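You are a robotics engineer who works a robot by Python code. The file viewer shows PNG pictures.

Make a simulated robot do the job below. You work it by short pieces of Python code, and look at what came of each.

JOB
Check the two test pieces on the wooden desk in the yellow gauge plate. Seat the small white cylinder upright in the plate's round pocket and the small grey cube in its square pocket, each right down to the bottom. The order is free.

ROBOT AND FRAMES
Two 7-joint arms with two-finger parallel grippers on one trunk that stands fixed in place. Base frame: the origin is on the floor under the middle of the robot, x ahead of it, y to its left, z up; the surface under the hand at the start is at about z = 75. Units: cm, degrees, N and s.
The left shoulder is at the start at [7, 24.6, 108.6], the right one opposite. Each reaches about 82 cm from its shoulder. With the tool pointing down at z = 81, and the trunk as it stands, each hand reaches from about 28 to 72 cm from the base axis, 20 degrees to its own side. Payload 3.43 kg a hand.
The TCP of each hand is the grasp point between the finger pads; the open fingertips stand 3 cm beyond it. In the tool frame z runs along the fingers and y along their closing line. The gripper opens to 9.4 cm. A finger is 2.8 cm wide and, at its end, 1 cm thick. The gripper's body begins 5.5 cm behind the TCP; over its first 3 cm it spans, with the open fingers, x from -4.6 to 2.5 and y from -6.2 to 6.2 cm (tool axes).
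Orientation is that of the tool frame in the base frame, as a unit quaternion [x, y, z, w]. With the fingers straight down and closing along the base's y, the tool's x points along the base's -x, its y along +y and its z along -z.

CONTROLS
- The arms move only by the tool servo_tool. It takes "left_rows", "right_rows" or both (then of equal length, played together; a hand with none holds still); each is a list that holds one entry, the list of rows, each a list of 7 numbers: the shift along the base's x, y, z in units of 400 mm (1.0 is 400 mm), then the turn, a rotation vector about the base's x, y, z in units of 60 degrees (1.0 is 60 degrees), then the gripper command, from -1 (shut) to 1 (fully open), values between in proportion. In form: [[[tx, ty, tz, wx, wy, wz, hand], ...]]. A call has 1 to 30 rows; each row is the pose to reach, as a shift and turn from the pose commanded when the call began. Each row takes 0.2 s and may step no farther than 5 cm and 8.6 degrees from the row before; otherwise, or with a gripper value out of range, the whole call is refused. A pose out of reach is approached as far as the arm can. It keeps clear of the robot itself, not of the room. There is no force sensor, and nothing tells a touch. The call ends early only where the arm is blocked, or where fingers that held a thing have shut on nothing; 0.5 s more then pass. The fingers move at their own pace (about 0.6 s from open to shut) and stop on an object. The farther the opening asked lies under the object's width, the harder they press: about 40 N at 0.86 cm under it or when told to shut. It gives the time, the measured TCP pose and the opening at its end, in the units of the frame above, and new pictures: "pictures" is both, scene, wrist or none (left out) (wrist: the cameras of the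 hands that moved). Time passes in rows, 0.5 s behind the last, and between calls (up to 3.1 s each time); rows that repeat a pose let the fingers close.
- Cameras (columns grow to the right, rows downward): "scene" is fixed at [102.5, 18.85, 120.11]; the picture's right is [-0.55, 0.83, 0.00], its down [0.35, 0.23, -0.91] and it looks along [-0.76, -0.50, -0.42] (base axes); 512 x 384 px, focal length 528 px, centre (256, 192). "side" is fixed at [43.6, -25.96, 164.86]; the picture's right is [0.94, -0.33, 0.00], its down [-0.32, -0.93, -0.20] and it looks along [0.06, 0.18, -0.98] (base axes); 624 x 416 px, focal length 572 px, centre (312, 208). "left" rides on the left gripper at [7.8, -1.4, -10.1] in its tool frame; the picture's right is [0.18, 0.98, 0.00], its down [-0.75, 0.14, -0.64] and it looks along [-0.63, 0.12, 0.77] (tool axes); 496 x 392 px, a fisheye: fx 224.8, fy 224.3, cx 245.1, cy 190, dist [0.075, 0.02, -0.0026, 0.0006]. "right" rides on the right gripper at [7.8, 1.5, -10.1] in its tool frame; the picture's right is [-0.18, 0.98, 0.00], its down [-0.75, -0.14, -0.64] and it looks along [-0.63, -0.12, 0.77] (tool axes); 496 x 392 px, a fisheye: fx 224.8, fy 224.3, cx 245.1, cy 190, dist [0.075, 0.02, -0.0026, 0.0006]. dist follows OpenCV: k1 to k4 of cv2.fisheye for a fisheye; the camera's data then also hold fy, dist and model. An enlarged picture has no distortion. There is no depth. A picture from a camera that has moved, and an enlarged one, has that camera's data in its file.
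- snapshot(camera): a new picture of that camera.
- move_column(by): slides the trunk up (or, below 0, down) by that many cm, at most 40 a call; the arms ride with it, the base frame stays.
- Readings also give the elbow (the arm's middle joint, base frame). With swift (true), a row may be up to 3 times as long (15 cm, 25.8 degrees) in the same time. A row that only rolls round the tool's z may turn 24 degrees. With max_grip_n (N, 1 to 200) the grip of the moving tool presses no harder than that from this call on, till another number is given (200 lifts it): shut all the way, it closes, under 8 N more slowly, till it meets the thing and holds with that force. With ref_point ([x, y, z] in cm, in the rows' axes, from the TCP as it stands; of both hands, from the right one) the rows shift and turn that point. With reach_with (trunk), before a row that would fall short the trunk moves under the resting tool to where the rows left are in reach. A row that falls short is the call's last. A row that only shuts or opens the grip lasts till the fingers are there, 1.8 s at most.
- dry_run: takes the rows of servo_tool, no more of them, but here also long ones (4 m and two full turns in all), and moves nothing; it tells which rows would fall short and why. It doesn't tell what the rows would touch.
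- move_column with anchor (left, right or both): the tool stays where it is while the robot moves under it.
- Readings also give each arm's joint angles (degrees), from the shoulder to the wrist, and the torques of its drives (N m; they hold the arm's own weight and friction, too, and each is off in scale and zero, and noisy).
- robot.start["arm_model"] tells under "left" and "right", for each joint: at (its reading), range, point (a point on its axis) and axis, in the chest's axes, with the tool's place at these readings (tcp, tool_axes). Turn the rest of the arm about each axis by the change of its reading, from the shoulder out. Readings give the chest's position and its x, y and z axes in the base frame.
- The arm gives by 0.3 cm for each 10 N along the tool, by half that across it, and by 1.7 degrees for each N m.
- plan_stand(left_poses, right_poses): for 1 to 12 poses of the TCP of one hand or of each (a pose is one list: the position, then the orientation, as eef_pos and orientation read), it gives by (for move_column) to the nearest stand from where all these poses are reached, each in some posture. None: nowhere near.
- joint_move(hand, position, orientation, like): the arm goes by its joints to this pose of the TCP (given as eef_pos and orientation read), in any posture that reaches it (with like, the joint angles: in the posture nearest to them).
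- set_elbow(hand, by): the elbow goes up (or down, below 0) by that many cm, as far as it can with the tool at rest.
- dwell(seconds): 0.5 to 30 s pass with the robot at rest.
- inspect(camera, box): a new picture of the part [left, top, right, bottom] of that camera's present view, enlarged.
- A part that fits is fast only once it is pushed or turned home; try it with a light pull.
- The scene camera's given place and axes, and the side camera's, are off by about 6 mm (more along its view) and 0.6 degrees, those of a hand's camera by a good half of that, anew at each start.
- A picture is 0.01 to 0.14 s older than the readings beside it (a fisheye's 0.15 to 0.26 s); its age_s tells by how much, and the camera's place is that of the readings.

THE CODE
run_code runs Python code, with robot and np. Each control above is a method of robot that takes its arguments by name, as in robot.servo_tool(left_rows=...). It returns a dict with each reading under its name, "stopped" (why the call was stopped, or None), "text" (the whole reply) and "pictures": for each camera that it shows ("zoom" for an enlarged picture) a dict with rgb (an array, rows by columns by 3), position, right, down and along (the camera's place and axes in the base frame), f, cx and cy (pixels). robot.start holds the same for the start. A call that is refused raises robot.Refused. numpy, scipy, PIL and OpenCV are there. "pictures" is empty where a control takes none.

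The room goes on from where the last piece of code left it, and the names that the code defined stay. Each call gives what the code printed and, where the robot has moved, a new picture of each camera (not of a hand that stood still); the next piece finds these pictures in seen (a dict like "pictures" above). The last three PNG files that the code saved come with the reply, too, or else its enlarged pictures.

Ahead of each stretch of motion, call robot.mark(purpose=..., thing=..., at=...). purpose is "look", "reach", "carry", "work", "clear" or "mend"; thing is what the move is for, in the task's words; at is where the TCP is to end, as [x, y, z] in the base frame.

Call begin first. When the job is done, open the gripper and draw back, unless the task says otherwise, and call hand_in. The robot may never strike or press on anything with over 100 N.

Request:
begin()

```text
The code runs in /workdir/runs/start0.
time: 0.0
left_eef_pos: [48.96, -1.64, 98.21]
left_orientation: [0.0, 1.0, 0.0, 0.001]
left_finger_gap: 9.42
left_joint angles: [144.0, -7.6, 37.0, 85.1, 2.8, -73.4, 63.6]
left_joint torques: [14.79, 6.58, 3.12, -6.68, 0.0, 0.01, -0.14]
left_elbow: [25.89, 19.09, 130.65]
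right_eef_pos: [44.31, -38.53, 99.43]
right_orientation: [0.0, 1.0, 0.001, 0.0]
right_finger_gap: 9.39
right_joint angles: [146.7, 75.7, 43.4, 109.6, 65.7, 116.1, 170.4]
right_joint torques: [10.44, -9.02, 8.57, -1.45, 0.08, 0.0, -0.19]
right_elbow: [13.48, -52.09, 115.14]
trunk travel left (down, up): [-66.6, 17.4]
chest position: [0.03, -0.02, 108.59]
chest axes: [[1.0, -0.0002, -0.0001], [0.0002, 1.0, 0.0002], [0.0001, -0.0002, 1.0]]
at 0 s; pictures: scene, right, left, side
```

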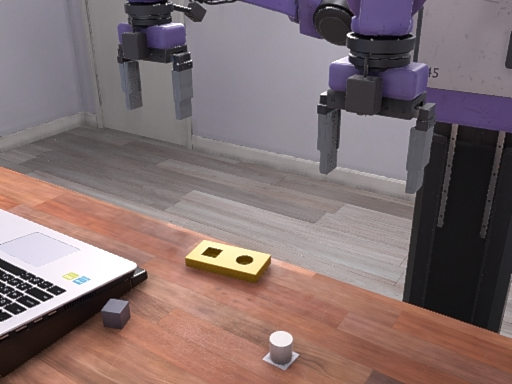

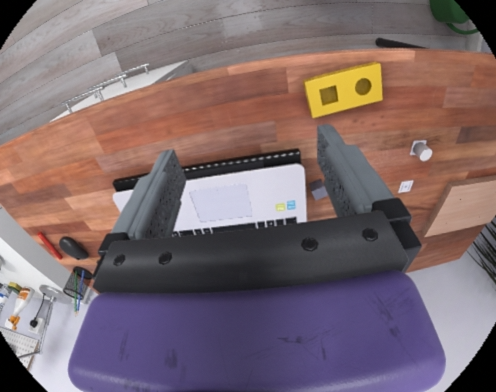

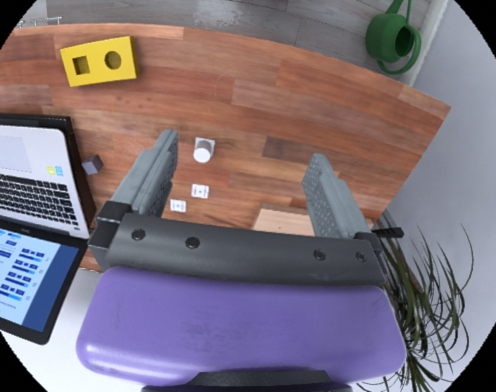

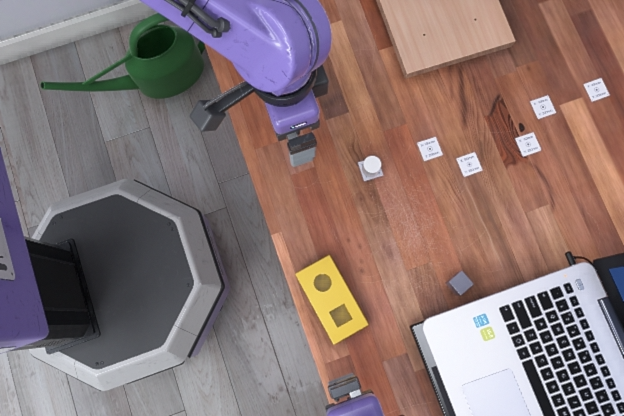

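```python
import json
print(robot.start.keys())
print(robot.start['arm_model'])
for k,p in robot.start['pictures'].items():
    print(k,{a:b for a,b in p.items() if a!='rgb'})
Z={}
Z['side_plate']=robot.inspect(camera='side',box=[280,245,390,355])['pictures']['zoom']
Z['side_cyl']=robot.inspect(camera='side',box=[340,130,444,200])['pictures']['zoom']
Z['side_cube']=robot.inspect(camera='side',box=[410,250,514,320])['pictures']['zoom']
for k,p in Z.items():
    print(k,p['rgb'].shape,{a:b for a,b in p.items() if a!='rgb'})
```

```text
dict_keys(['stopped', 'text', 'time', 'left_eef_pos', 'left_orientation', 'left_finger_gap', 'left_joint angles', 'left_joint torques', 'left_elbow', 'right_eef_pos', 'right_orientation', 'right_finger_gap', 'right_joint angles', 'right_joint torques', 'right_elbow', 'trunk travel left (down, up)', 'chest position', 'chest axes', 'pictures', 'arm_model'])
{'left': {'at': [143.96, -7.64, 37.01, 85.07, 2.83, -73.44, 63.56], 'range': [[-66.0, 170.0], [-23.0, 147.0], [-147.0, 147.0], [2.0, 144.0], [-164.0, 164.0], [-164.0, 164.0], [-172.0, 172.0]], 'point': [[6.99, 17.73, 0.0], [6.99, 24.65, 0.0], [12.05, 23.5, 6.96], [25.64, 19.04, 21.62], [34.13, 12.31, 19.17], [48.84, -1.47, 8.63], [48.84, -1.47, 3.13]], 'axis': [[0.0, -1.0, 0.0002], [-0.8087, 0.0001, 0.5883], [-0.5831, 0.1328, -0.8015], [0.5492, 0.7914, -0.2684], [-0.6466, 0.6059, 0.4634], [-0.7757, -0.3849, 0.5001], [-0.0003, 0.0004, 1.0]], 'slides': [False, False, False, False, False, False, False], 'tcp': [48.85, -1.48, -10.37], 'tool_axes': [[-1.0, 0.0005, -0.0003], [0.0005, 1.0, -0.0004], [0.0003, -0.0004, -1.0]]}, 'right': {'at': [146.72, 75.7, 43.42, 109.59, 65.66, 116.12, 170.4], 'range': [[-66.0, 170.0], [-23.0, 147.0], [-147.0, 147.0], [2.0, 144.0], [-164.0, 164.0], [-164.0, 164.0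], [-172.0, 172.0]], 'point': [[6.99, -17.68, 0.01], [6.99, -24.61, 0.01], [8.16, -33.02, 1.81], [13.79, -52.16, 6.47], [24.46, -49.51, 8.06], [44.27, -38.48, 9.88], [44.27, -38.48, 4.38]], 'axis': [[0.0, -1.0, 0.0002], [0.8361, -0.0001, -0.5486], [0.1355, -0.969, 0.2068], [-0.1886, 0.1796, 0.9655], [0.8709, 0.4849, 0.0799], [0.1449, 0.8537, -0.5002], [0.0001, -0.0001, -1.0]], 'slides': [False, False, False, False, False, False, False], 'tcp': [44.27, -38.48, -9.12], 'tool_axes': [[-1.0, 0.0005, -0.0001], [0.0005, 1.0, -0.0001], [0.0001, -0.0001, -1.0]]}}
scene {'position': array([102.5 ,  18.85, 120.11]), 'right': array([-0.5513,  0.8343,  0.    ]), 'down': array([ 0.3545,  0.2343, -0.9052]), 'along': array([-0.7552, -0.4991, -0.4249]), 'f': 527.5, 'cx': 256.0, 'cy': 192.0, 'age_s': 0.026}
right {'position': array([ 36.39, -37.01, 109.41]), 'right': array([ 1.854e-01,  9.827e-01, -2.000e-04]), 'down': array([ 0.7542, -0.142 ,  0.6411]), 'along': array([ 0.6299, -0.1191, -0.7675]), 'f': 224.8, 'cx': 245.1, 'cy': 190.0, 'fy': 224.3, 'dist': array([ 0.075 ,  0.02  , -0.0026,  0.0006]), 'model': 'fisheye', 'age_s': 0.232}
left {'position': array([ 41.25,  -2.94, 108.27]), 'right': array([-0.1835,  0.983 , -0.0013]), 'down': array([0.753 , 0.1413, 0.6426]), 'along': array([ 0.6319,  0.117 , -0.7663]), 'f': 224.8, 'cx': 245.1, 'cy': 190.0, 'fy': 224.3, 'dist': array([ 0.075 ,  0.02  , -0.0026,  0.0006]), 'model': 'fisheye', 'age_s': 0.19}
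side {'position': array([ 43.6 , -25.96, 164.86]), 'right': array([ 0.9437, -0.3307,  0.    ]), 'down': array([-0.3244, -0.9256, -0.1951]), 'along': array([ 0.0645,  0.1841, -0.9808]), 'f': 571.5, 'cx': 312.0, 'cy': 208.0, 'age_s': 0.033}
side_plate (416, 624, 3) {'position': array([ 43.6 , -25.96, 164.86]), 'right': array([ 0.9437, -0.3307,  0.    ]), 'down': array([-0.3244, -0.9256, -0.1951]), 'along': array([ 0.0645,  0.1841, -0.9808]), 'f': 2161.2, 'cx': 225.0, 'cy': -139.9, 'age_s': 0.033}
side_cyl (416, 624, 3) {'position': array([ 43.6 , -25.96, 164.86]), 'right': array([ 0.9437, -0.3307,  0.    ]), 'down': array([-0.3244, -0.9256, -0.1951]), 'along': array([ 0.0645,  0.1841, -0.9808]), 'f': 3396.2, 'cx': -163.4, 'cy': 463.5, 'age_s': 0.033}
side_cube (416, 624, 3) {'position': array([ 43.6 , -25.96, 164.86]), 'right': array([ 0.9437, -0.3307,  0.    ]), 'down': array([-0.3244, -0.9256, -0.1951]), 'along': array([ 0.0645,  0.1841, -0.9808]), 'f': 3396.2, 'cx': -579.4, 'cy': -249.6, 'age_s': 0.033}
at 0 s; pictures: 002_zoom.png, 003_zoom.png, 004_zoom.png
```

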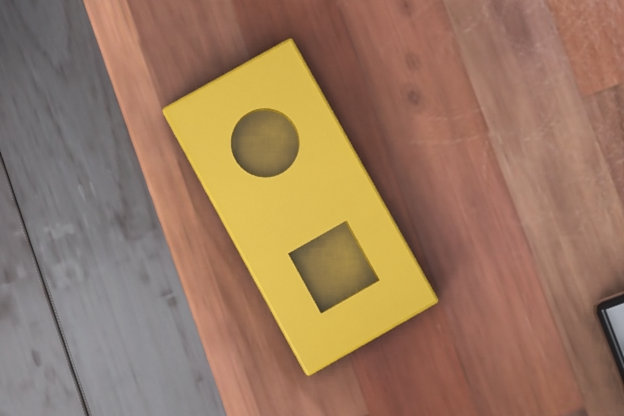

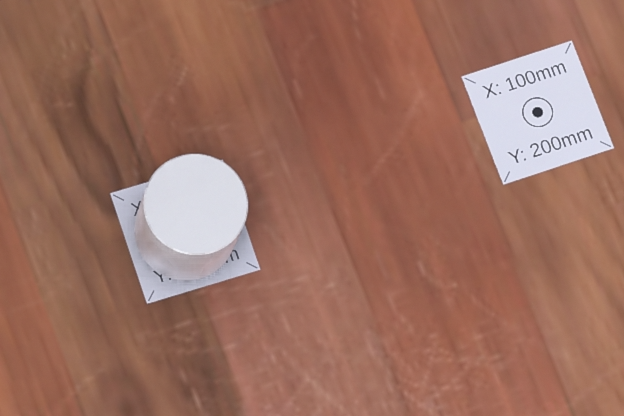

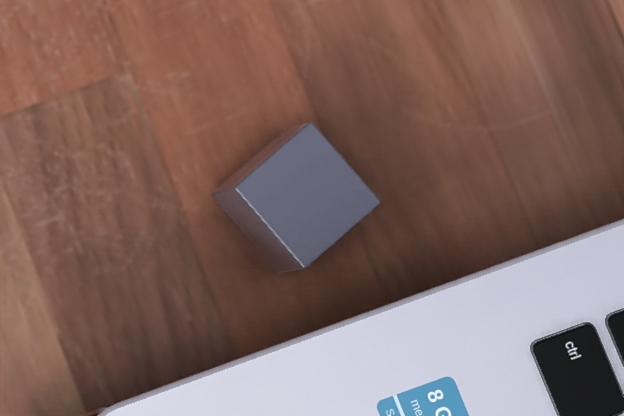

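```python
Z['scene_plate']=robot.inspect(camera='scene',box=[180,225,276,297])['pictures']['zoom']
Z['scene_cyl']=robot.inspect(camera='scene',box=[240,315,326,379])['pictures']['zoom']
Z['scene_cube']=robot.inspect(camera='scene',box=[75,275,161,339])['pictures']['zoom']
```

```text
at 0 s; pictures: 005_zoom.png, 006_zoom.png, 007_zoom.png
```

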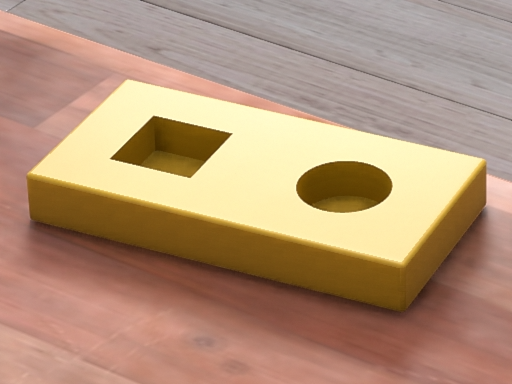

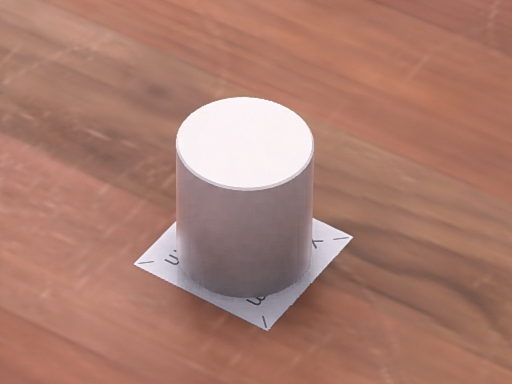

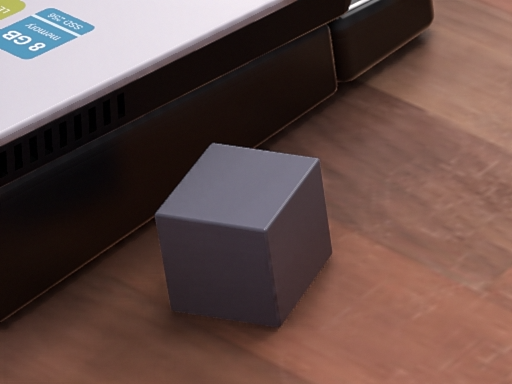

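```python
Z['left_plate']=robot.inspect(camera='left',box=[50,20,150,100])['pictures']['zoom']
Z['left_cyl']=robot.inspect(camera='left',box=[155,130,255,220])['pictures']['zoom']
Z['left_cube']=robot.inspect(camera='left',box=[52,132,134,197])['pictures']['zoom']
```

```text
at 0 s; pictures: 008_zoom.png, 009_zoom.png, 010_zoom.png
```

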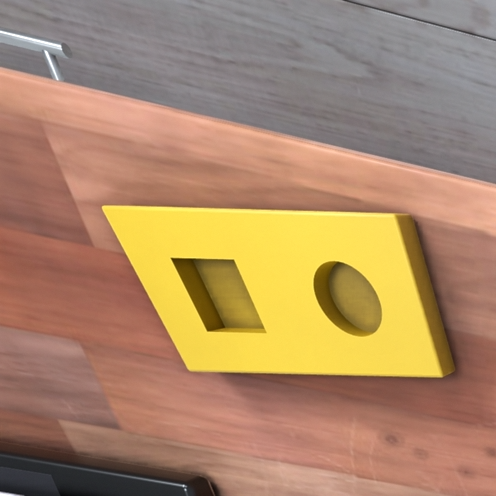

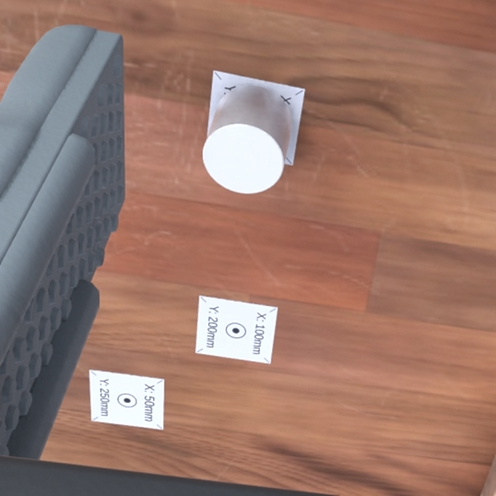

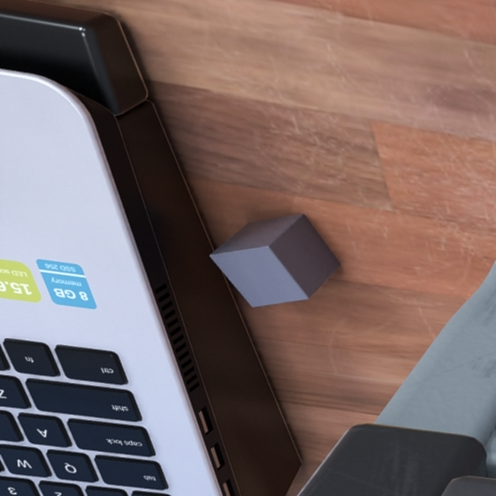

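```python
Z['right_plate']=robot.inspect(camera='right',box=[295,50,395,130])['pictures']['zoom']
Z['right_cyl']=robot.inspect(camera='right',box=[370,130,455,200])['pictures']['zoom']
Z['right_cube']=robot.inspect(camera='right',box=[275,155,357,220])['pictures']['zoom']
for k,p in Z.items():
    print(k,p['rgb'].shape,{a:b for a,b in p.items() if a!='rgb'})
```

```text
side_plate (416, 624, 3) {'position': array([ 43.6 , -25.96, 164.86]), 'right': array([ 0.9437, -0.3307,  0.    ]), 'down': array([-0.3244, -0.9256, -0.1951]), 'along': array([ 0.0645,  0.1841, -0.9808]), 'f': 2161.2, 'cx': 225.0, 'cy': -139.9, 'age_s': 0.033}
side_cyl (416, 624, 3) {'position': array([ 43.6 , -25.96, 164.86]), 'right': array([ 0.9437, -0.3307,  0.    ]), 'down': array([-0.3244, -0.9256, -0.1951]), 'along': array([ 0.0645,  0.1841, -0.9808]), 'f': 3396.2, 'cx': -163.4, 'cy': 463.5, 'age_s': 0.033}
side_cube (416, 624, 3) {'position': array([ 43.6 , -25.96, 164.86]), 'right': array([ 0.9437, -0.3307,  0.    ]), 'down': array([-0.3244, -0.9256, -0.1951]), 'along': array([ 0.0645,  0.1841, -0.9808]), 'f': 3396.2, 'cx': -579.4, 'cy': -249.6, 'age_s': 0.033}
scene_plate (384, 512, 3) {'position': array([102.5 ,  18.85, 120.11]), 'right': array([-0.5513,  0.8343,  0.    ]), 'down': array([ 0.3545,  0.2343, -0.9052]), 'along': array([-0.7552, -0.4991, -0.4249]), 'f': 2813.4, 'cx': 405.3, 'cy': -176.0, 'age_s': 0.026}
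scene_cyl (384, 512, 3) {'position': array([102.5 ,  18.85, 120.11]), 'right': array([-0.5513,  0.8343,  0.    ]), 'down': array([ 0.3545,  0.2343, -0.9052]), 'along': array([-0.7552, -0.4991, -0.4249]), 'f': 3140.6, 'cx': 95.3, 'cy': -730.8, 'age_s': 0.026}
scene_cube (384, 512, 3) {'position': array([102.5 ,  18.85, 120.11]), 'right': array([-0.5513,  0.8343,  0.    ]), 'down': array([ 0.3545,  0.2343, -0.9052]), 'along': array([-0.7552, -0.4991, -0.4249]), 'f': 3140.6, 'cx': 1077.6, 'cy': -492.7, 'age_s': 0.026}
left_plate (496, 496, 3) {'position': array([ 41.25,  -2.94, 108.27]), 'right': array([-0.1835,  0.983 , -0.0013]), 'down': array([0.753 , 0.1413, 0.6426]), 'along': array([ 0.6319,  0.117 , -0.7663]), 'f': 595.0, 'cx': 771.3, 'cy': 715.5, 'age_s': 0.19}
left_cyl (496, 496, 3) {'position': array([ 41.25,  -2.94, 108.27]), 'right': array([-0.1835,  0.983 , -0.0013]), 'down': array([0.753 , 0.1413, 0.6426]), 'along': array([ 0.6319,  0.117 , -0.7663]), 'f': 1053.2, 'cx': 448.8, 'cy': 323.7, 'age_s': 0.19}
left_cube (496, 496, 3) {'position': array([ 41.25,  -2.94, 108.27]), 'right': array([-0.1835,  0.983 , -0.0013]), 'down': array([0.753 , 0.1413, 0.6426]), 'along': array([ 0.6319,  0.117 , -0.7663]), 'f': 901.3, 'cx': 971.0, 'cy': 376.7, 'age_s': 0.19}
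right_plate (496, 496, 3) {'position': array([ 36.39, -37.01, 109.41]), 'right': array([ 1.854e-01,  9.827e-01, -2.000e-04]), 'down': array([ 0.7542, -0.142 ,  0.6411]), 'along': array([ 0.6299, -0.1191, -0.7675]), 'f': 806.5, 'cx': -185.0, 'cy': 677.7, 'age_s': 0.232}
right_cyl (496, 496, 3) {'position': array([ 36.39, -37.01, 109.41]), 'right': array([ 1.854e-01,  9.827e-01, -2.000e-04]), 'down': array([ 0.7542, -0.142 ,  0.6411]), 'along': array([ 0.6299, -0.1191, -0.7675]), 'f': 799.7, 'cx': -482.8, 'cy': 365.1, 'age_s': 0.232}
right_cube (496, 496, 3) {'position': array([ 36.39, -37.01, 109.41]), 'right': array([ 1.854e-01,  9.827e-01, -2.000e-04]), 'down': array([ 0.7542, -0.142 ,  0.6411]), 'along': array([ 0.6299, -0.1191, -0.7675]), 'f': 1235.1, 'cx': -165.1, 'cy': 262.8, 'age_s': 0.232}
at 0 s; pictures: 011_zoom.png, 012_zoom.png, 013_zoom.png
```

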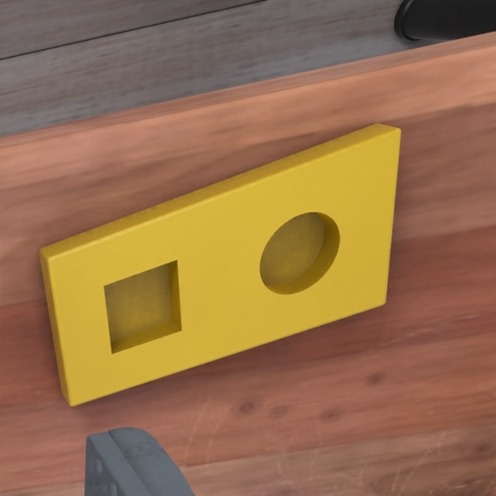

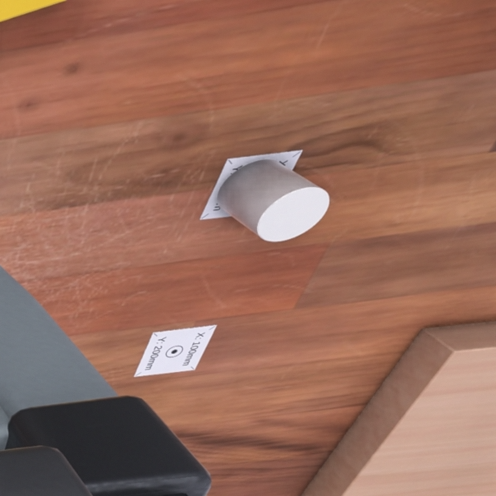

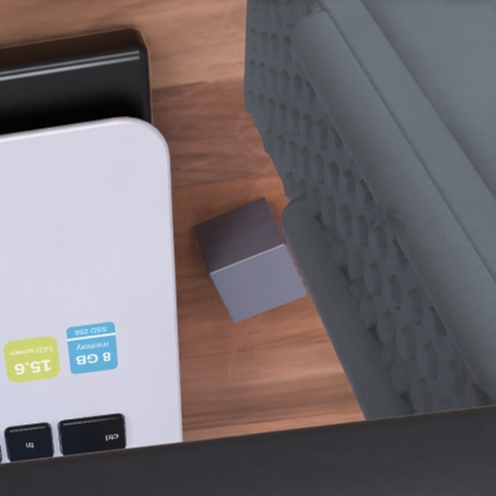

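```python
from scipy.optimize import least_squares
from scipy.spatial.transform import Rotation as Rot
import cv2
from PIL import Image
def camR(p): 
    R=np.array([p['right'],p['down'],p['along']],float)
    u,s,vt=np.linalg.svd(R); return u@vt
def proj(p,X,corr=None):
    R=camR(p); c=np.array(p['position'],float)
    Xc=(np.atleast_2d(X)-c)@R.T
    if corr is not None:
        Xc=Rot.from_rotvec(np.radians(corr[3:6])).apply(Xc-corr[:3])
    return np.c_[p['f']*Xc[:,0]/Xc[:,2]+p['cx'],p['f']*Xc[:,1]/Xc[:,2]+p['cy']]
def ray(p,uv,corr=None):
    R=camR(p); c=np.array(p['position'],float)
    d=np.array([(uv[0]-p['cx'])/p['f'],(uv[1]-p['cy'])/p['f'],1])
    if corr is not None:
        d=Rot.from_rotvec(np.radians(corr[3:6])).inv().apply(d); c=c+R.T@corr[:3]
    d=R.T@d
    return c,d/np.linalg.norm(d)
def onz(p,uv,z,corr=None):
    c,d=ray(p,uv,corr); return c+d*(z-c[2])/d[2]
obs={
'A':{'side_plate':(163,109),'scene_plate':(486,159),'left_plate':(395,212),'right_plate':(401,128)},
'B':{'side_plate':(292,38),'scene_plate':(404,265),'left_plate':(443,377),'right_plate':(386,303)},
'C':{'side_plate':(438,301),'scene_plate':(27,175),'left_plate':(190,371),'right_plate':(71,406)},
'D':{'side_plate':(308,376),'scene_plate':(128,80),'left_plate':(102,206),'right_plate':(47,259)},
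'sa':{'side_plate':(288,254),'scene_plate':(233,133),'left_plate':(235,260),'right_plate':(178,260)},
'sb':{'side_plate':(347,221),'scene_plate':(190,177),'left_plate':(267,333),'right_plate':(181,330)},
'sc':{'side_plate':(379,280),'scene_plate':(110,158),'left_plate':(207,331),'right_plate':(112,354)},
'sd':{'side_plate':(321,313),'scene_plate':(154,116),'left_plate':(171,258),'right_plate':(104,286)},
'ro':{'side_plate':(265,142.5),'scene_plate':(344,186.5),'left_plate':(348,298.5),'right_plate':(299.5,253)},
'c1':{'side_cube':(311,123),'scene_cube':(266,229),'left_cube':(308,298),'right_cube':(306,295)},
'c2':{'side_cube':(380,201),'scene_cube':(156,214),'left_cube':(252,307),'right_cube':(235,322)},
'c3':{'side_cube':(304,268),'scene_cube':(213,143),'left_cube':(210,256),'right_cube':(209,273)},
'c4':{'side_cube':(236,189),'scene_cube':(319,158),'left_cube':(269,245),'right_cube':(285,243)},
'm1':{'side_cyl':(537.5,112),'left_cyl':(236,330.5),'right_cyl':(174,351.5)},
'cy':{'side_cyl':(195.5,204),'scene_cyl':(245,143),'left_cyl':(243.5,158.5),'right_cyl':(293,214)},
'p1':{'side_cyl':(110,193),'scene_cyl':(353,237),'left_cyl':(305,88),'right_cyl':(303,150)},
'p3':{'side_cyl':(260,269),'scene_cyl':(134,264),'right_cyl':(200,220)},
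'p2':{'side_cyl':(147,303),'left_cyl':(214,71),'right_cyl':(227,159)},
'p4':{'scene_cyl':(268,330),'left_cyl':(294,166)},
}
names=list(obs); cams=['scene','side','left','right']
def tri(o,corrs=None):
    A=np.zeros((3,3));b=np.zeros(3)
    for k,uv in o.items():
        c,d=ray(Z[k],uv,None if corrs is None else corrs[k.split('_')[0]]); M=np.eye(3)-np.outer(d,d);A+=M;b+=M@c
    return np.linalg.solve(A,b)
X0=np.array([tri(obs[n]) for n in names])
sig={'scene':[.4,.4,.8,.4,.4,.4],'side':[.4,.4,.8,.4,.4,.4],'left':[.25,.25,.4,.25,.25,.25],'right':[.25,.25,.4,.25,.25,.25]}
def res(x):
    C={c:x[6*i:6*i+6] for i,c in enumerate(cams)}; X=x[24:].reshape(-1,3); r=[]
    for n,P in zip(names,X):
        for k,uv in obs[n].items():
            r+=list((proj(Z[k],P,C[k.split('_')[0]])[0]-uv)/1.0)
    for c in cams: r+=list(C[c]/sig[c])
    D=dict(zip(names,X))
    for g in (['A','B','C','D','sa','sb','sc','sd','ro'],['c1','c2','c3','c4'],['m1','p1','p2','p3','p4']):
        zz=np.array([D[n][2] for n in g]); r+=list((zz-zz.mean())/0.02)
    return np.array(r)
s=least_squares(res,np.r_[np.zeros(24),X0.ravel()])
CORR={c:s.x[6*i:6*i+6] for i,c in enumerate(cams)}; PT=dict(zip(names,s.x[24:].reshape(-1,3)))
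np.set_printoptions(precision=3,suppress=True,linewidth=150)
print(s.cost,CORR)
cov=np.linalg.inv(s.jac.T@s.jac); sd=np.sqrt(np.diag(cov))[24:].reshape(-1,3)
for n,x0,e in zip(names,X0,sd): print(n,x0,PT[n],e)
for a,b in [('A','B'),('B','C'),('C','D'),('D','A'),('sa','sb'),('sb','sc'),('sc','sd'),('sd','sa'),('c1','c2'),('c2','c3'),('c3','c4'),('c4','c1')]:
    d=PT[b]-PT[a]; print(a,b,np.linalg.norm(d),np.degrees(np.arctan2(d[1],d[0])))
```

```text
26.475933724989275 {'scene': array([-0.29 ,  0.327, -0.142, -0.138,  0.208, -0.642]), 'side': array([-0.175, -0.199,  1.192,  0.204, -0.017, -0.363]), 'left': array([ 0.1  , -0.096, -0.703, -0.062, -0.14 , -0.257]), 'right': array([-0.076,  0.188,  0.203,  0.025, -0.168,  0.225])}
A [ 43.476 -18.003  76.624] [ 43.407 -18.207  76.455] [0.211 0.174 0.301]
B [ 49.332 -17.014  76.654] [ 49.28  -17.221  76.461] [0.216 0.174 0.3  ]
C [ 51.269 -28.798  76.476] [ 51.202 -28.994  76.447] [0.223 0.188 0.301]
D [ 45.419 -29.792  76.458] [ 45.348 -29.967  76.444] [0.216 0.191 0.302]
sa [ 46.311 -25.053  76.603] [ 46.243 -25.257  76.472] [0.215 0.18  0.301]
sb [ 48.934 -24.641  76.594] [ 48.869 -24.854  76.47 ] [0.217 0.179 0.301]
sc [ 49.354 -27.257  76.586] [ 49.282 -27.471  76.474] [0.219 0.184 0.301]
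sd [ 46.746 -27.69   76.553] [ 46.672 -27.892  76.464] [0.216 0.185 0.302]
ro [ 46.904 -20.636  76.618] [ 46.842 -20.848  76.461] [0.214 0.175 0.301]
c1 [ 67.221 -26.05   77.554] [ 67.159 -26.27   77.492] [0.269 0.185 0.293]
c2 [ 68.121 -28.46   77.533] [ 68.055 -28.676  77.487] [0.273 0.191 0.293]
c3 [ 65.692 -29.356  77.513] [ 65.614 -29.569  77.483] [0.264 0.192 0.293]
c4 [ 64.792 -26.914  77.517] [ 64.734 -27.139  77.48 ] [0.259 0.186 0.293]
m1 [70.87  -6.276 74.775] [70.552 -6.404 74.902] [0.288 0.2   0.305]
cy [60.312 -6.112 77.9  ] [60.339 -6.293 77.646] [0.241 0.192 0.29 ]
p1 [58.791 -4.449 75.194] [58.814 -4.616 74.899] [0.239 0.198 0.304]
p3 [61.83  -7.678 75.046] [61.882 -7.952 74.902] [0.249 0.191 0.304]
p2 [58.88  -7.751 74.934] [58.691 -7.822 74.901] [0.239 0.19  0.304]
p4 [61.855 -4.417 75.474] [62.019 -4.737 74.912] [0.25  0.199 0.304]
A B 5.955270065075096 9.527354085296798
B C 11.928505203003702 -80.72918115927142
C D 5.934209813846089 -170.55759829921095
D A 11.919627135555055 99.37187974621573
sa sb 2.6566903728903832 8.73055440442431
sb sc 2.64963726445582 -81.03209506355577
sc sd 2.6443217207411216 -170.8468967711299
sd sa 2.6692262939452647 99.23360315911714
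c1 c2 2.5673389476315833 -69.57307750925706
c2 c3 2.5989382424701186 -159.9163796831992
c3 c4 2.5840995614966293 109.91222352995811
c4 c1 2.575901166742 19.709988755419708
at 0 s; pictures: none, as the robot has not moved
```

```python
Z['scene_sq']=robot.inspect(camera='scene',box=[185,228,271,292])['pictures']['zoom']
Z['side_sq']=robot.inspect(camera='side',box=[280,265,384,335])['pictures']['zoom']
def zat(p,uv,xy,corr):
    c,d=ray(p,uv,corr); t=np.dot(np.array(xy)-c[:2],d[:2])/np.dot(d[:2],d[:2]); return c+d*t
print('pocket bottom',zat(Z['scene_plate'],(155,150),PT['sd'][:2],CORR['scene']), zat(Z['left_plate'],(192,260),PT['sd'][:2],CORR['left']),zat(Z['left_plate'],(224,327),PT['sc'][:2],CORR['left']))
print('plate bottom',zat(Z['scene_plate'],(404,311),PT['B'][:2],CORR['scene']),zat(Z['scene_plate'],(30,219),PT['C'][:2],CORR['scene']))
print('cube bottom',zat(Z['scene_cube'],(279,328),PT['c1'][:2],CORR['scene']),zat(Z['scene_cube'],(171,312),PT['c2'][:2],CORR['scene']))
def quat(yaw): return (Rot.from_euler('z',yaw,degrees=True)*Rot.from_quat([0,1,0,0])).as_quat().tolist()
for y1,y2 in [(-70,-80.8),(110,99.2),(-70,9.2),(110,9.2)]:
    print(y1,y2,robot.plan_stand(right_poses=[[66.4,-27.9,79.4]+quat(y1),[66.4,-27.9,86]+quat(y1),[47.8,-26.4,79.7]+quat(y2)])['text'])
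for y1 in [0,-30,-60,-80]:
    print(y1,robot.plan_stand(left_poses=[[60.3,-6.3,79.4]+quat(y1),[46.8,-20.8,79.7]+quat(y1),[46.8,-20.8,86]+quat(y1)])['text'])
S=robot.start
def row(d,yaw,g): return [d[0]/40,d[1]/40,d[2]/40,0,0,yaw/60,g]
pr=np.array(S['right_eef_pos']);pl=np.array(S['left_eef_pos'])
for y1,y2 in [(-70,-80.8),(110,99.2)]:
    print(y1,robot.dry_run(right_rows=[[row(np.array([66.4,-27.9,86])-pr,y1,0),row(np.array([66.4,-27.9,79.4])-pr,y1,0),row(np.array([66.4,-27.9,86])-pr,y1,0),row(np.array([47.8,-26.4,83])-pr,y2,0),row(np.array([47.8,-26.4,79.7])-pr,y2,0)]])['text'])
for y1,y2 in [(0,0),(-30,-30),(-60,-60)]:
    print(y1,robot.dry_run(left_rows=[[row(np.array([60.3,-6.3,86])-pl,y1,0),row(np.array([60.3,-6.3,79.4])-pl,y1,0),row(np.array([60.3,-6.3,84])-pl,y1,0),row(np.array([46.8,-20.8,83])-pl,y2,0),row(np.array([46.8,-20.8,79.7])-pl,y2,0)]])['text'])
```

```text
pocket bottom [ 46.688 -27.911  75.27 ] [ 46.789 -27.863  75.405] [ 49.27  -27.475  75.393]
plate bottom [ 49.283 -17.225  74.963] [ 51.214 -29.007  74.92 ]
cube bottom [ 67.179 -26.287  74.831] [ 68.085 -28.699  74.83 ]
-70 -80.8 by: None
110 99.2 by: None
-70 9.2 by: None
110 9.2 by: None
0 by: None
-30 by: None
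-60 by: None
-80 by: None
-70 right hand would fall short: row 1, 2, 3, 4, 5 (row 1: joint 3, 7 at its end (1 is at the shoulder); short by 12.2 cm and 30.0 degrees; another posture of the arm reaches the last pose; with reach_with the robot looks for a place from which the rows are in reach)
110 every row is in reach
0 left hand would fall short: row 4, 5 (row 4: joint 2 at its end (1 is at the shoulder); short by 2.5 cm and 0.0 degrees; no clear posture reaches the last pose from here; it does with the tool turned by [-15.0, 0.0, 0.0] degrees about the base axes; with reach_with the robot looks for a place from which the rows are in reach)
-30 left hand would fall short: row 4, 5 (row 4: joint 2 at its end (1 is at the shoulder); short by 2.5 cm and 0.0 degrees; no clear posture reaches the last pose from here; it does with the tool turned by [-8.0, -13.0, 0.0] degrees about the base axes; with reach_with the robot looks for a place from which the rows are in reach)
-60 left hand would fall short: row 4, 5 (row 4: joint 2 at its end (1 is at the shoulder); short by 2.6 cm and 0.0 degrees; no clear posture reaches the last pose from here; it does with the tool turned by [-4.0, -14.0, 0.0] degrees about the base axes; with reach_with the robot looks for a place from which the rows are in reach)
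at 0 s; pictures: scene, side, 014_zoom.png, 015_zoom.png
```

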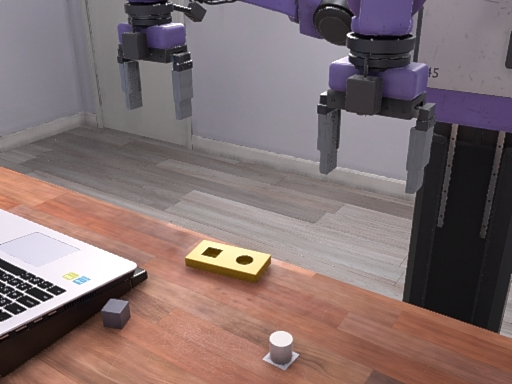

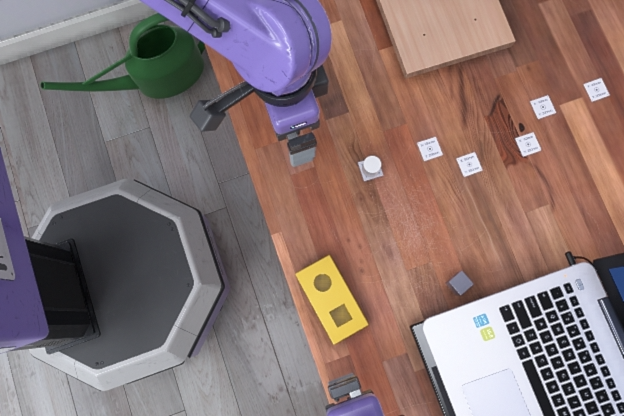

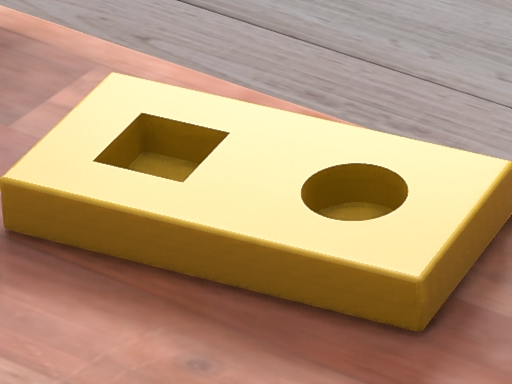

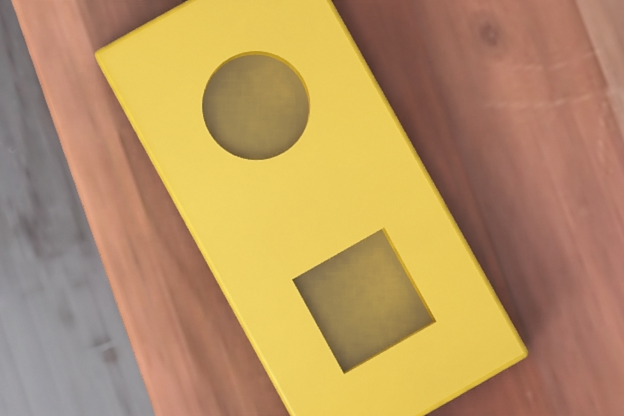

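```python
Z['scene_rf']=robot.inspect(camera='scene',box=[108,50,208,125])['pictures']['zoom']
Z['scene_lf']=robot.inspect(camera='scene',box=[305,95,445,200])['pictures']['zoom']
Z['right_f0']=robot.inspect(camera='right',box=[140,90,360,240])['pictures']['zoom']
st=tri({'left_cube':(83,265),'right_cube':(115,321),'side_cube':(376,403)},CORR); st2=tri({'left_cube':(96,310),'right_cube':(118,369),'side_cube':(452,376)},CORR)
print(st,st2)
for uv in [(105,408),(360,315),(624,220)]: print(onz(Z['side_cube'],uv,st[2],CORR['side']))
print(onz(S['pictures']['side'],(594,262),st[2]+2,CORR['side']))
for uv in [(0,322),(337,92)]: print(onz(Z['scene_cube'],uv,74.9,CORR['scene']))
```

```text
[ 65.575 -33.056  79.226] [ 67.464 -33.073  79.605]
[ 59.284 -30.977  79.226]
[ 66.013 -31.003  79.226]
[ 73.04  -31.058  79.226]
[ 84.58  -31.497  81.226]
[ 70.397 -31.541  74.9  ]
[ 60.287 -31.51   74.9  ]
at 0 s; pictures: 030_zoom.png, 031_zoom.png, 032_zoom.png
```

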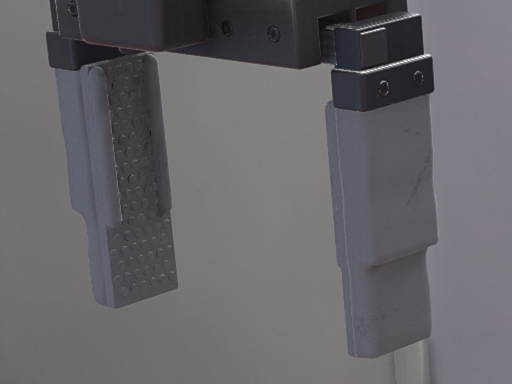

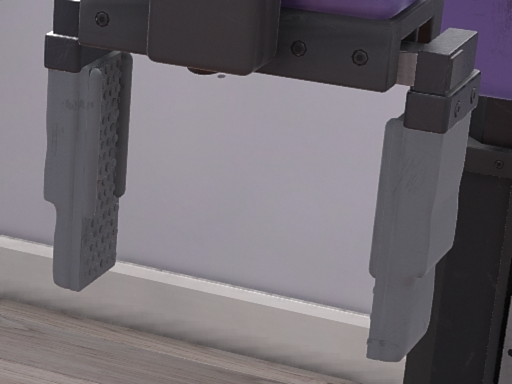

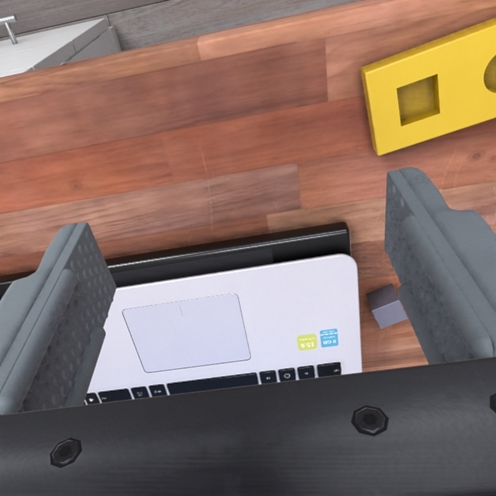

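```python
def onplane(p,uv,n,d0,corr=None):
    c,d=ray(p,uv,corr); n=np.array(n,float); return c+d*(d0-n@c)/(n@d)
for uv in [(116,308),(178,288),(121,222),(171,208)]: print('R-',onplane(Z['scene_rf'],uv,[0,1,0],pr[1]-4.7,CORR['scene'])-pr)
for uv in [(349,355)]: print('R+',onplane(Z['scene_rf'],uv,[0,1,0],pr[1]+4.7,CORR['scene'])-pr)
for uv in [(79,291),(115,264)]: print('L-',onplane(Z['scene_lf'],uv,[0,1,0],pl[1]-4.7,CORR['scene'])-pl)
for uv in [(367,356)]: print('L+',onplane(Z['scene_lf'],uv,[0,1,0],pl[1]+4.7,CORR['scene'])-pl)
for uv in [(88,223),(116,287)]: print('wR-',onplane(Z['right_f0'],uv,[0,1,0],pr[1]-4.7,CORR['right'])-pr)
for uv in [(388,172),(385,245)]: print('wR+',onplane(Z['right_f0'],uv,[0,1,0],pr[1]+4.7,CORR['right'])-pr)
def fk(side,q):
    m=S['arm_model'][side]; P=[np.array(p,float) for p in m['point']]+[np.array(m['tcp'],float)]; A=[np.array(a,float) for a in m['axis']]; T=np.array(m['tool_axes'],float).T
    for i in range(7):
        R=Rot.from_rotvec(A[i]/np.linalg.norm(A[i])*np.radians(q[i]-m['at'][i])).as_matrix()
        for j in range(i+1,8): P[j]=P[i]+R@(P[j]-P[i])
        for j in range(i+1,7): A[j]=R@A[j]
        T=R@T
    return np.array(P),T
W=[([66.4,-27.9,86],110),([66.4,-27.9,79.4],110),([66.4,-27.9,86],110),([47.8,-26.4,83],99),([47.8,-26.4,79.7],99),([47.8,-26.4,85],99),([60.3,-6.3,85],99),([60.3,-6.3,79.4],99),([60.3,-6.3,83],99),([46.8,-20.8,83],99),([46.8,-20.8,79.7],99)]
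print(robot.dry_run(right_rows=[[row(np.array(p)-pr,y,0) for p,y in W]],left_rows=[[row([0,0,0] if i<5 else [-4,26,0],0,1) for i in range(len(W))]])['text'])
print(robot.dry_run(right_rows=[[row(np.array(p)-pr,y,0) for p,y in W]])['text'])
```

```text
R- [ 1.37 -4.7  -3.09]
R- [-1.344 -4.7   -3.108]
R- [ 0.759 -4.7   -0.502]
R- [-1.404 -4.7   -0.532]
R+ [ 1.176  4.7   -3.155]
L- [ 1.026 -4.7   -3.183]
L- [-1.675 -4.7   -3.174]
L+ [ 0.274  4.7   -3.5  ]
wR- [-1.292 -4.7   -3.16 ]
wR- [ 1.37 -4.7  -3.13]
wR+ [-1.713  4.7   -2.312]
wR+ [ 0.779  4.7   -2.36 ]
every row is in reach
every row is in reach
at 0 s; pictures: scene, side
```

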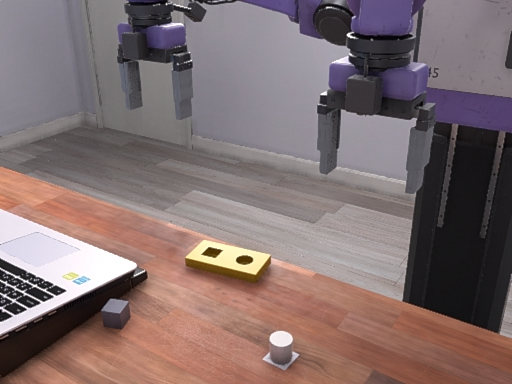

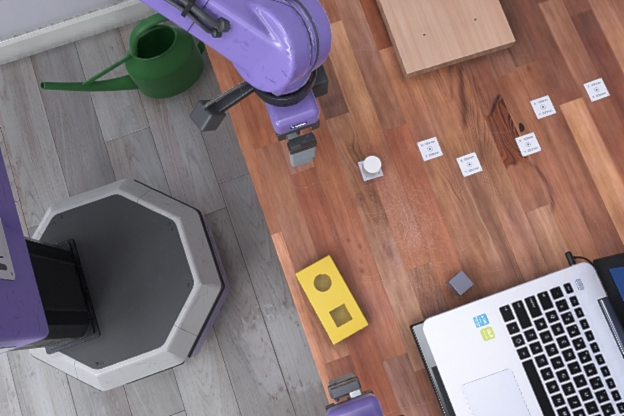

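```python
CMD={'right':[pr.copy(),Rot.from_quat([0,1,0,0]),9.4],'left':[pl.copy(),Rot.from_quat([0,1,0,0]),9.4]}
def gcmd(gap): return float(np.clip(2*gap/9.4-1,-1,1))
def prof(n,a=0.25):
    t=(np.arange(n*50)+.5)/(n*50); v=np.minimum(1,np.minimum(t/a,(1-t)/a)); s=np.cumsum(v); s/=s[-1]; return s[49::50]
def bez(P,s):
    P=[np.array(p,float) for p in P]
    def ev(t):
        Q=P
        while len(Q)>1: Q=[(1-t)*a+t*b for a,b in zip(Q[:-1],Q[1:])]
        return Q[0]
    T=np.linspace(0,1,201); C=np.array([ev(t) for t in T]); L=np.r_[0,np.cumsum(np.linalg.norm(np.diff(C,axis=0),axis=1))]
    if L[-1]<1e-9: return np.array([P[0]]*len(s))
    return np.array([ev(np.interp(x*L[-1],L,T)) for x in s])
def plan(side,pts,R=None,gap=None,n=10,gs=None):
    p0,R0,g0=CMD[side]; R=R0 if R is None else R; gap=g0 if gap is None else gap
    s=prof(n); C=bez([p0]+list(pts),s); rv=np.degrees((R*R0.inv()).as_rotvec())
    gs=s if gs is None else gs
    rows=[[*map(float,(c-p0)/40),*map(float,rv*x/60),gcmd(g0+(gap-g0)*y)] for c,x,y in zip(C,s,gs)]
    return rows,[C[-1],R,gap]
LOG=[]
def go(right=None,left=None,**kw):
    a={}
    if right: a['right_rows']=[right[0]]
    if left: a['left_rows']=[left[0]]
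    r=robot.servo_tool(**a,**kw)
    if right: CMD['right']=right[1]
    if left: CMD['left']=left[1]
    LOG.append(r); print(r['text']); print('stopped',r['stopped'],'cmd',CMD['right'][0],'rot err',np.degrees((Rot.from_quat(r['right_orientation'])*CMD['right'][1].inv()).as_rotvec()))
    return r
def RY(y): return Rot.from_quat(quat(y))
cube=np.mean([PT[k] for k in ['c1','c2','c3','c4']],axis=0)
tgt=[cube[0],cube[1],83.5]
robot.mark(purpose='reach',thing='small grey cube',at=[round(float(v),2) for v in tgt])
r=go(right=plan('right',[[64,-28.5,92],tgt],RY(110),3.9,n=18))
Z['h1_w']=robot.inspect(camera='right',box=[175,90,325,210])['pictures']['zoom']
Z['h1_s']=robot.inspect(camera='scene',box=[60,250,175,336])['pictures']['zoom']
Z['h1_l']=robot.inspect(camera='left',box=[30,132,130,212])['pictures']['zoom']
```

```text
time: 4.0
left_eef_pos: [48.98, -1.65, 98.2]
left_orientation: [0.0, 1.0, 0.0, 0.001]
left_finger_gap: 9.42
left_joint angles: [143.9, -7.7, 37.0, 85.0, 2.9, -73.5, 63.6]
left_joint torques: [14.38, 6.68, 3.14, -6.94, 0.0, 0.0, -0.13]
left_elbow: [25.89, 19.09, 130.65]
right_eef_pos: [66.36, -27.72, 83.59]
right_orientation: [0.819, -0.574, -0.002, 0.002]
right_finger_gap: 3.89
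right_joint angles: [97.8, 23.9, 55.9, 45.9, 91.7, 88.0, 60.1]
right_joint torques: [20.19, -1.36, 5.43, -3.16, 0.0, -0.15, -0.19]
right_elbow: [34.51, -33.88, 110.57]
right joints allow a turn about the tool's z of: [110.0, -230.0]
trunk travel left (down, up): [-66.6, 17.4]
chest position: [0.03, -0.01, 108.59]
chest axes: [[1.0, 0.0, -0.0002], [0.0, 1.0, 0.0001], [0.0002, -0.0001, 1.0]]
stopped None cmd [ 66.39  -27.914  83.5  ] rot err [-0.056  0.319 -0.05 ]
at 4 s; pictures: scene, right, side, 037_zoom.png, 038_zoom.png, 039_zoom.png
```

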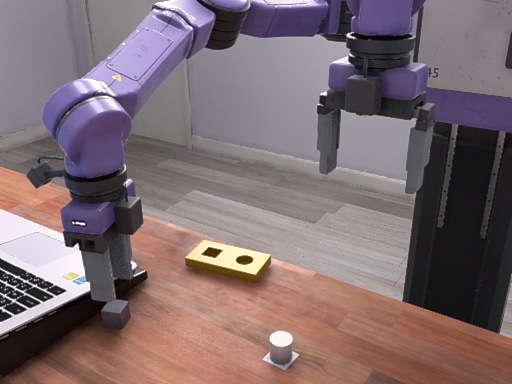

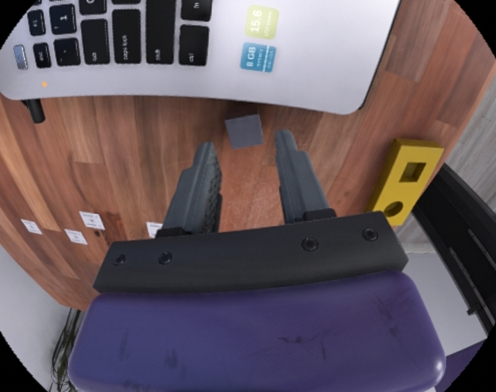

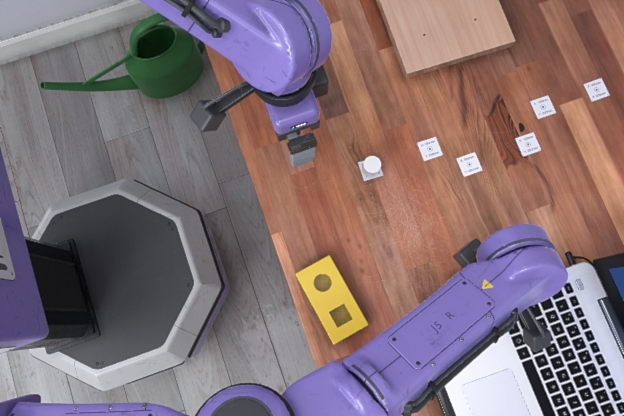

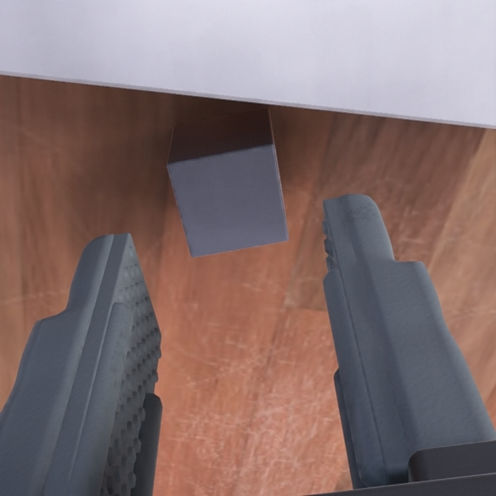

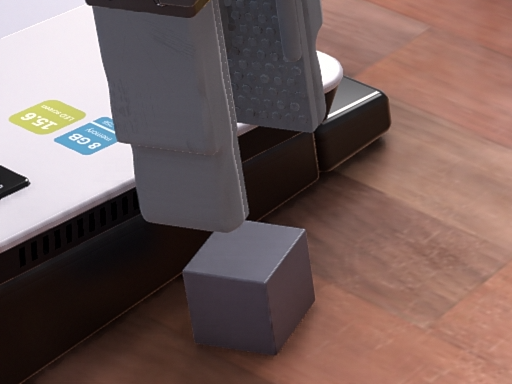

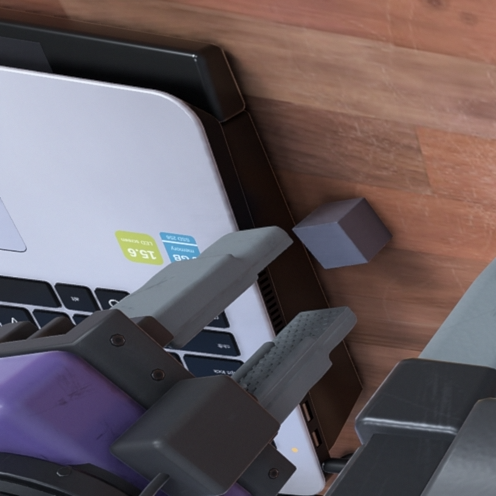

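```python
Z['h1_wp']=robot.inspect(camera='right',box=[360,130,460,230])['pictures']['zoom']
sn=robot.snapshot(camera='right'); print(sn['text']); print({a:b for a,b in sn['pictures']['right'].items() if a!='rgb'})
print({a:b for a,b in Z['h1_w'].items() if a!='rgb'})
print({a:b for a,b in Z['h1_l'].items() if a!='rgb'})
p1=np.array(r['right_eef_pos']); R1=Rot.from_quat(r['right_orientation'])
print('cam in tool',R1.inv().apply(Z['h1_w']['position']-p1), Rot.from_quat(S['right_orientation']).inv().apply(Z['right_f0']['position']-pr))
for k,uv in dict(c2=(167,165),c3=(274,144),c4=(288,240),c1=(191,257)).items():
    print(k,onz(Z['h1_w'],uv,77.485,CORR['right'])-PT[k])
ny=R1.apply([0,1,0])
def fixL(p):
    for a in ['position','right','down','along']: p[a]=Z['left_plate'][a]
    return p
fixL(Z['h1_l'])
for k,c,uv,sg in [('h1_w','right',(129,233),-1),('h1_w','right',(161,332),-1),('h1_s','scene',(313,132),1),('h1_l','left',(299,312),-1),('h1_l','left',(348,306),-1)]:
    print(k,R1.inv().apply(onplane(Z[k],uv,ny,ny@p1+sg*1.945,CORR[c])-p1),R1.inv().apply(onz(Z[k],uv,p1[2]-3.1,CORR[c])-p1))
print(R1.inv().apply(onz(Z['h1_w'],(323,200),p1[2]-3.1,CORR['right'])-p1))
for uv in [(0,72),(250,98),(495,126)]: print(onz(Z['h1_w'],uv,79.3,CORR['right']))
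```

```text
taken
{'position': array([ 67.61, -35.5 ,  93.49]), 'right': array([-0.987, -0.163,  0.004]), 'down': array([-0.123,  0.758,  0.641]), 'along': array([-0.107,  0.632, -0.768]), 'f': 224.8, 'cx': 245.1, 'cy': 190.0, 'fy': 224.3, 'dist': array([ 0.075,  0.02 , -0.003,  0.001]), 'model': 'fisheye', 'age_s': 0.216}
{'position': array([ 67.61, -35.5 ,  93.49]), 'right': array([-0.987, -0.163,  0.004]), 'down': array([-0.123,  0.758,  0.641]), 'along': array([-0.107,  0.632, -0.768]), 'f': 683.8, 'cx': 230.5, 'cy': 382.4, 'age_s': 0.216}
{'position': array([ 41.27,  -2.95, 108.25]), 'right': array([-0.183,  0.983, -0.001]), 'down': array([0.753, 0.141, 0.642]), 'along': array([ 0.632,  0.117, -0.766]), 'f': 688.8, 'cx': 874.5, 'cy': 322.0, 'age_s': 0.174}
cam in tool [ 7.73   1.535 -9.899] [ 7.92   1.54  -9.977]
c2 [-0.064  0.139 -0.002]
c3 [-0.054  0.104  0.002]
c4 [-0.055  0.073  0.005]
c1 [-0.065  0.116 -0.007]
h1_w [ 1.134 -1.945  3.238] [ 1.206 -1.907  3.088]
h1_w [-1.597 -1.945  3.407] [-1.381 -1.865  3.091]
h1_s [-1.41   1.945  3.049] [-1.362  2.029  3.113]
h1_l [ 1.508 -1.945  3.081] [ 1.516 -1.949  3.088]
h1_l [-1.4   -1.945  2.98 ] [-1.28  -2.014  3.09 ]
[1.211 2.148 3.111]
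[ 71.371 -30.615  79.3  ]
[ 66.464 -30.948  79.3  ]
[ 61.392 -31.242  79.3  ]
at 4 s; pictures: 041_zoom.png
```

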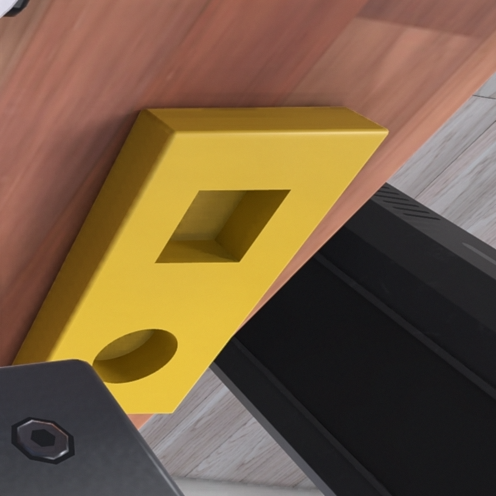

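```python
def cat(side,segs):
    # segs: list of (pts,R,gap,n); one row list from the present commanded pose
    save=CMD[side]; p0,R0,g0=save; rows=[]
    for pts,R,gap,n in segs:
        pa,Ra,ga=CMD[side]
        rw,end=plan(side,pts if pts else [pa],R,gap,n)
        for q in rw:
            p=pa+np.array(q[:3])*40; Rr=Rot.from_rotvec(np.radians(np.array(q[3:6])*60))*Ra*R0.inv()
            rows.append([*map(float,(p-p0)/40),*map(float,np.degrees(Rr.as_rotvec())/60),q[6]])
        CMD[side]=end
    CMD[side]=save
    return rows,end
def rl(v): return [round(float(x),2) for x in v]
tgt=CMD['right'][0]+[0.04,-0.06,-4.12]
robot.mark(purpose='reach',thing='small grey cube',at=rl(tgt))
r=go(right=plan('right',[tgt],n=5))
Z['g1_w']=robot.inspect(camera='right',box=[190,110,310,206])['pictures']['zoom']
Z['g1_s']=robot.inspect(camera='scene',box=[75,275,161,339])['pictures']['zoom']
Z['g1_l']=robot.inspect(camera='left',box=[52,132,134,197])['pictures']['zoom']
```

```text
time: 5.5
left_eef_pos: [48.98, -1.65, 98.2]
left_orientation: [0.0, 1.0, 0.0, 0.001]
left_finger_gap: 9.42
left_joint angles: [143.9, -7.7, 37.0, 85.0, 2.9, -73.5, 63.6]
left_joint torques: [14.61, 6.44, 3.11, -6.72, 0.02, 0.0, -0.15]
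left_elbow: [25.89, 19.09, 130.65]
right_eef_pos: [66.51, -27.87, 79.31]
right_orientation: [0.819, -0.574, -0.001, 0.002]
right_finger_gap: 3.89
right_joint angles: [92.4, 22.2, 56.7, 42.0, 92.2, 84.3, 60.2]
right_joint torques: [20.5, -0.23, 5.17, -2.57, 0.0, -0.11, -0.14]
right_elbow: [34.6, -33.36, 108.14]
right joints allow a turn about the tool's z of: [110.0, -230.0]
trunk travel left (down, up): [-66.6, 17.4]
chest position: [0.03, -0.02, 108.59]
chest axes: [[1.0, 0.0, -0.0001], [0.0, 1.0, 0.0002], [0.0001, -0.0002, 1.0]]
stopped None cmd [ 66.43  -27.974  79.38 ] rot err [-0.122  0.225 -0.05 ]
at 5 s; pictures: scene, right, side, 044_zoom.png, 045_zoom.png, 046_zoom.png
```

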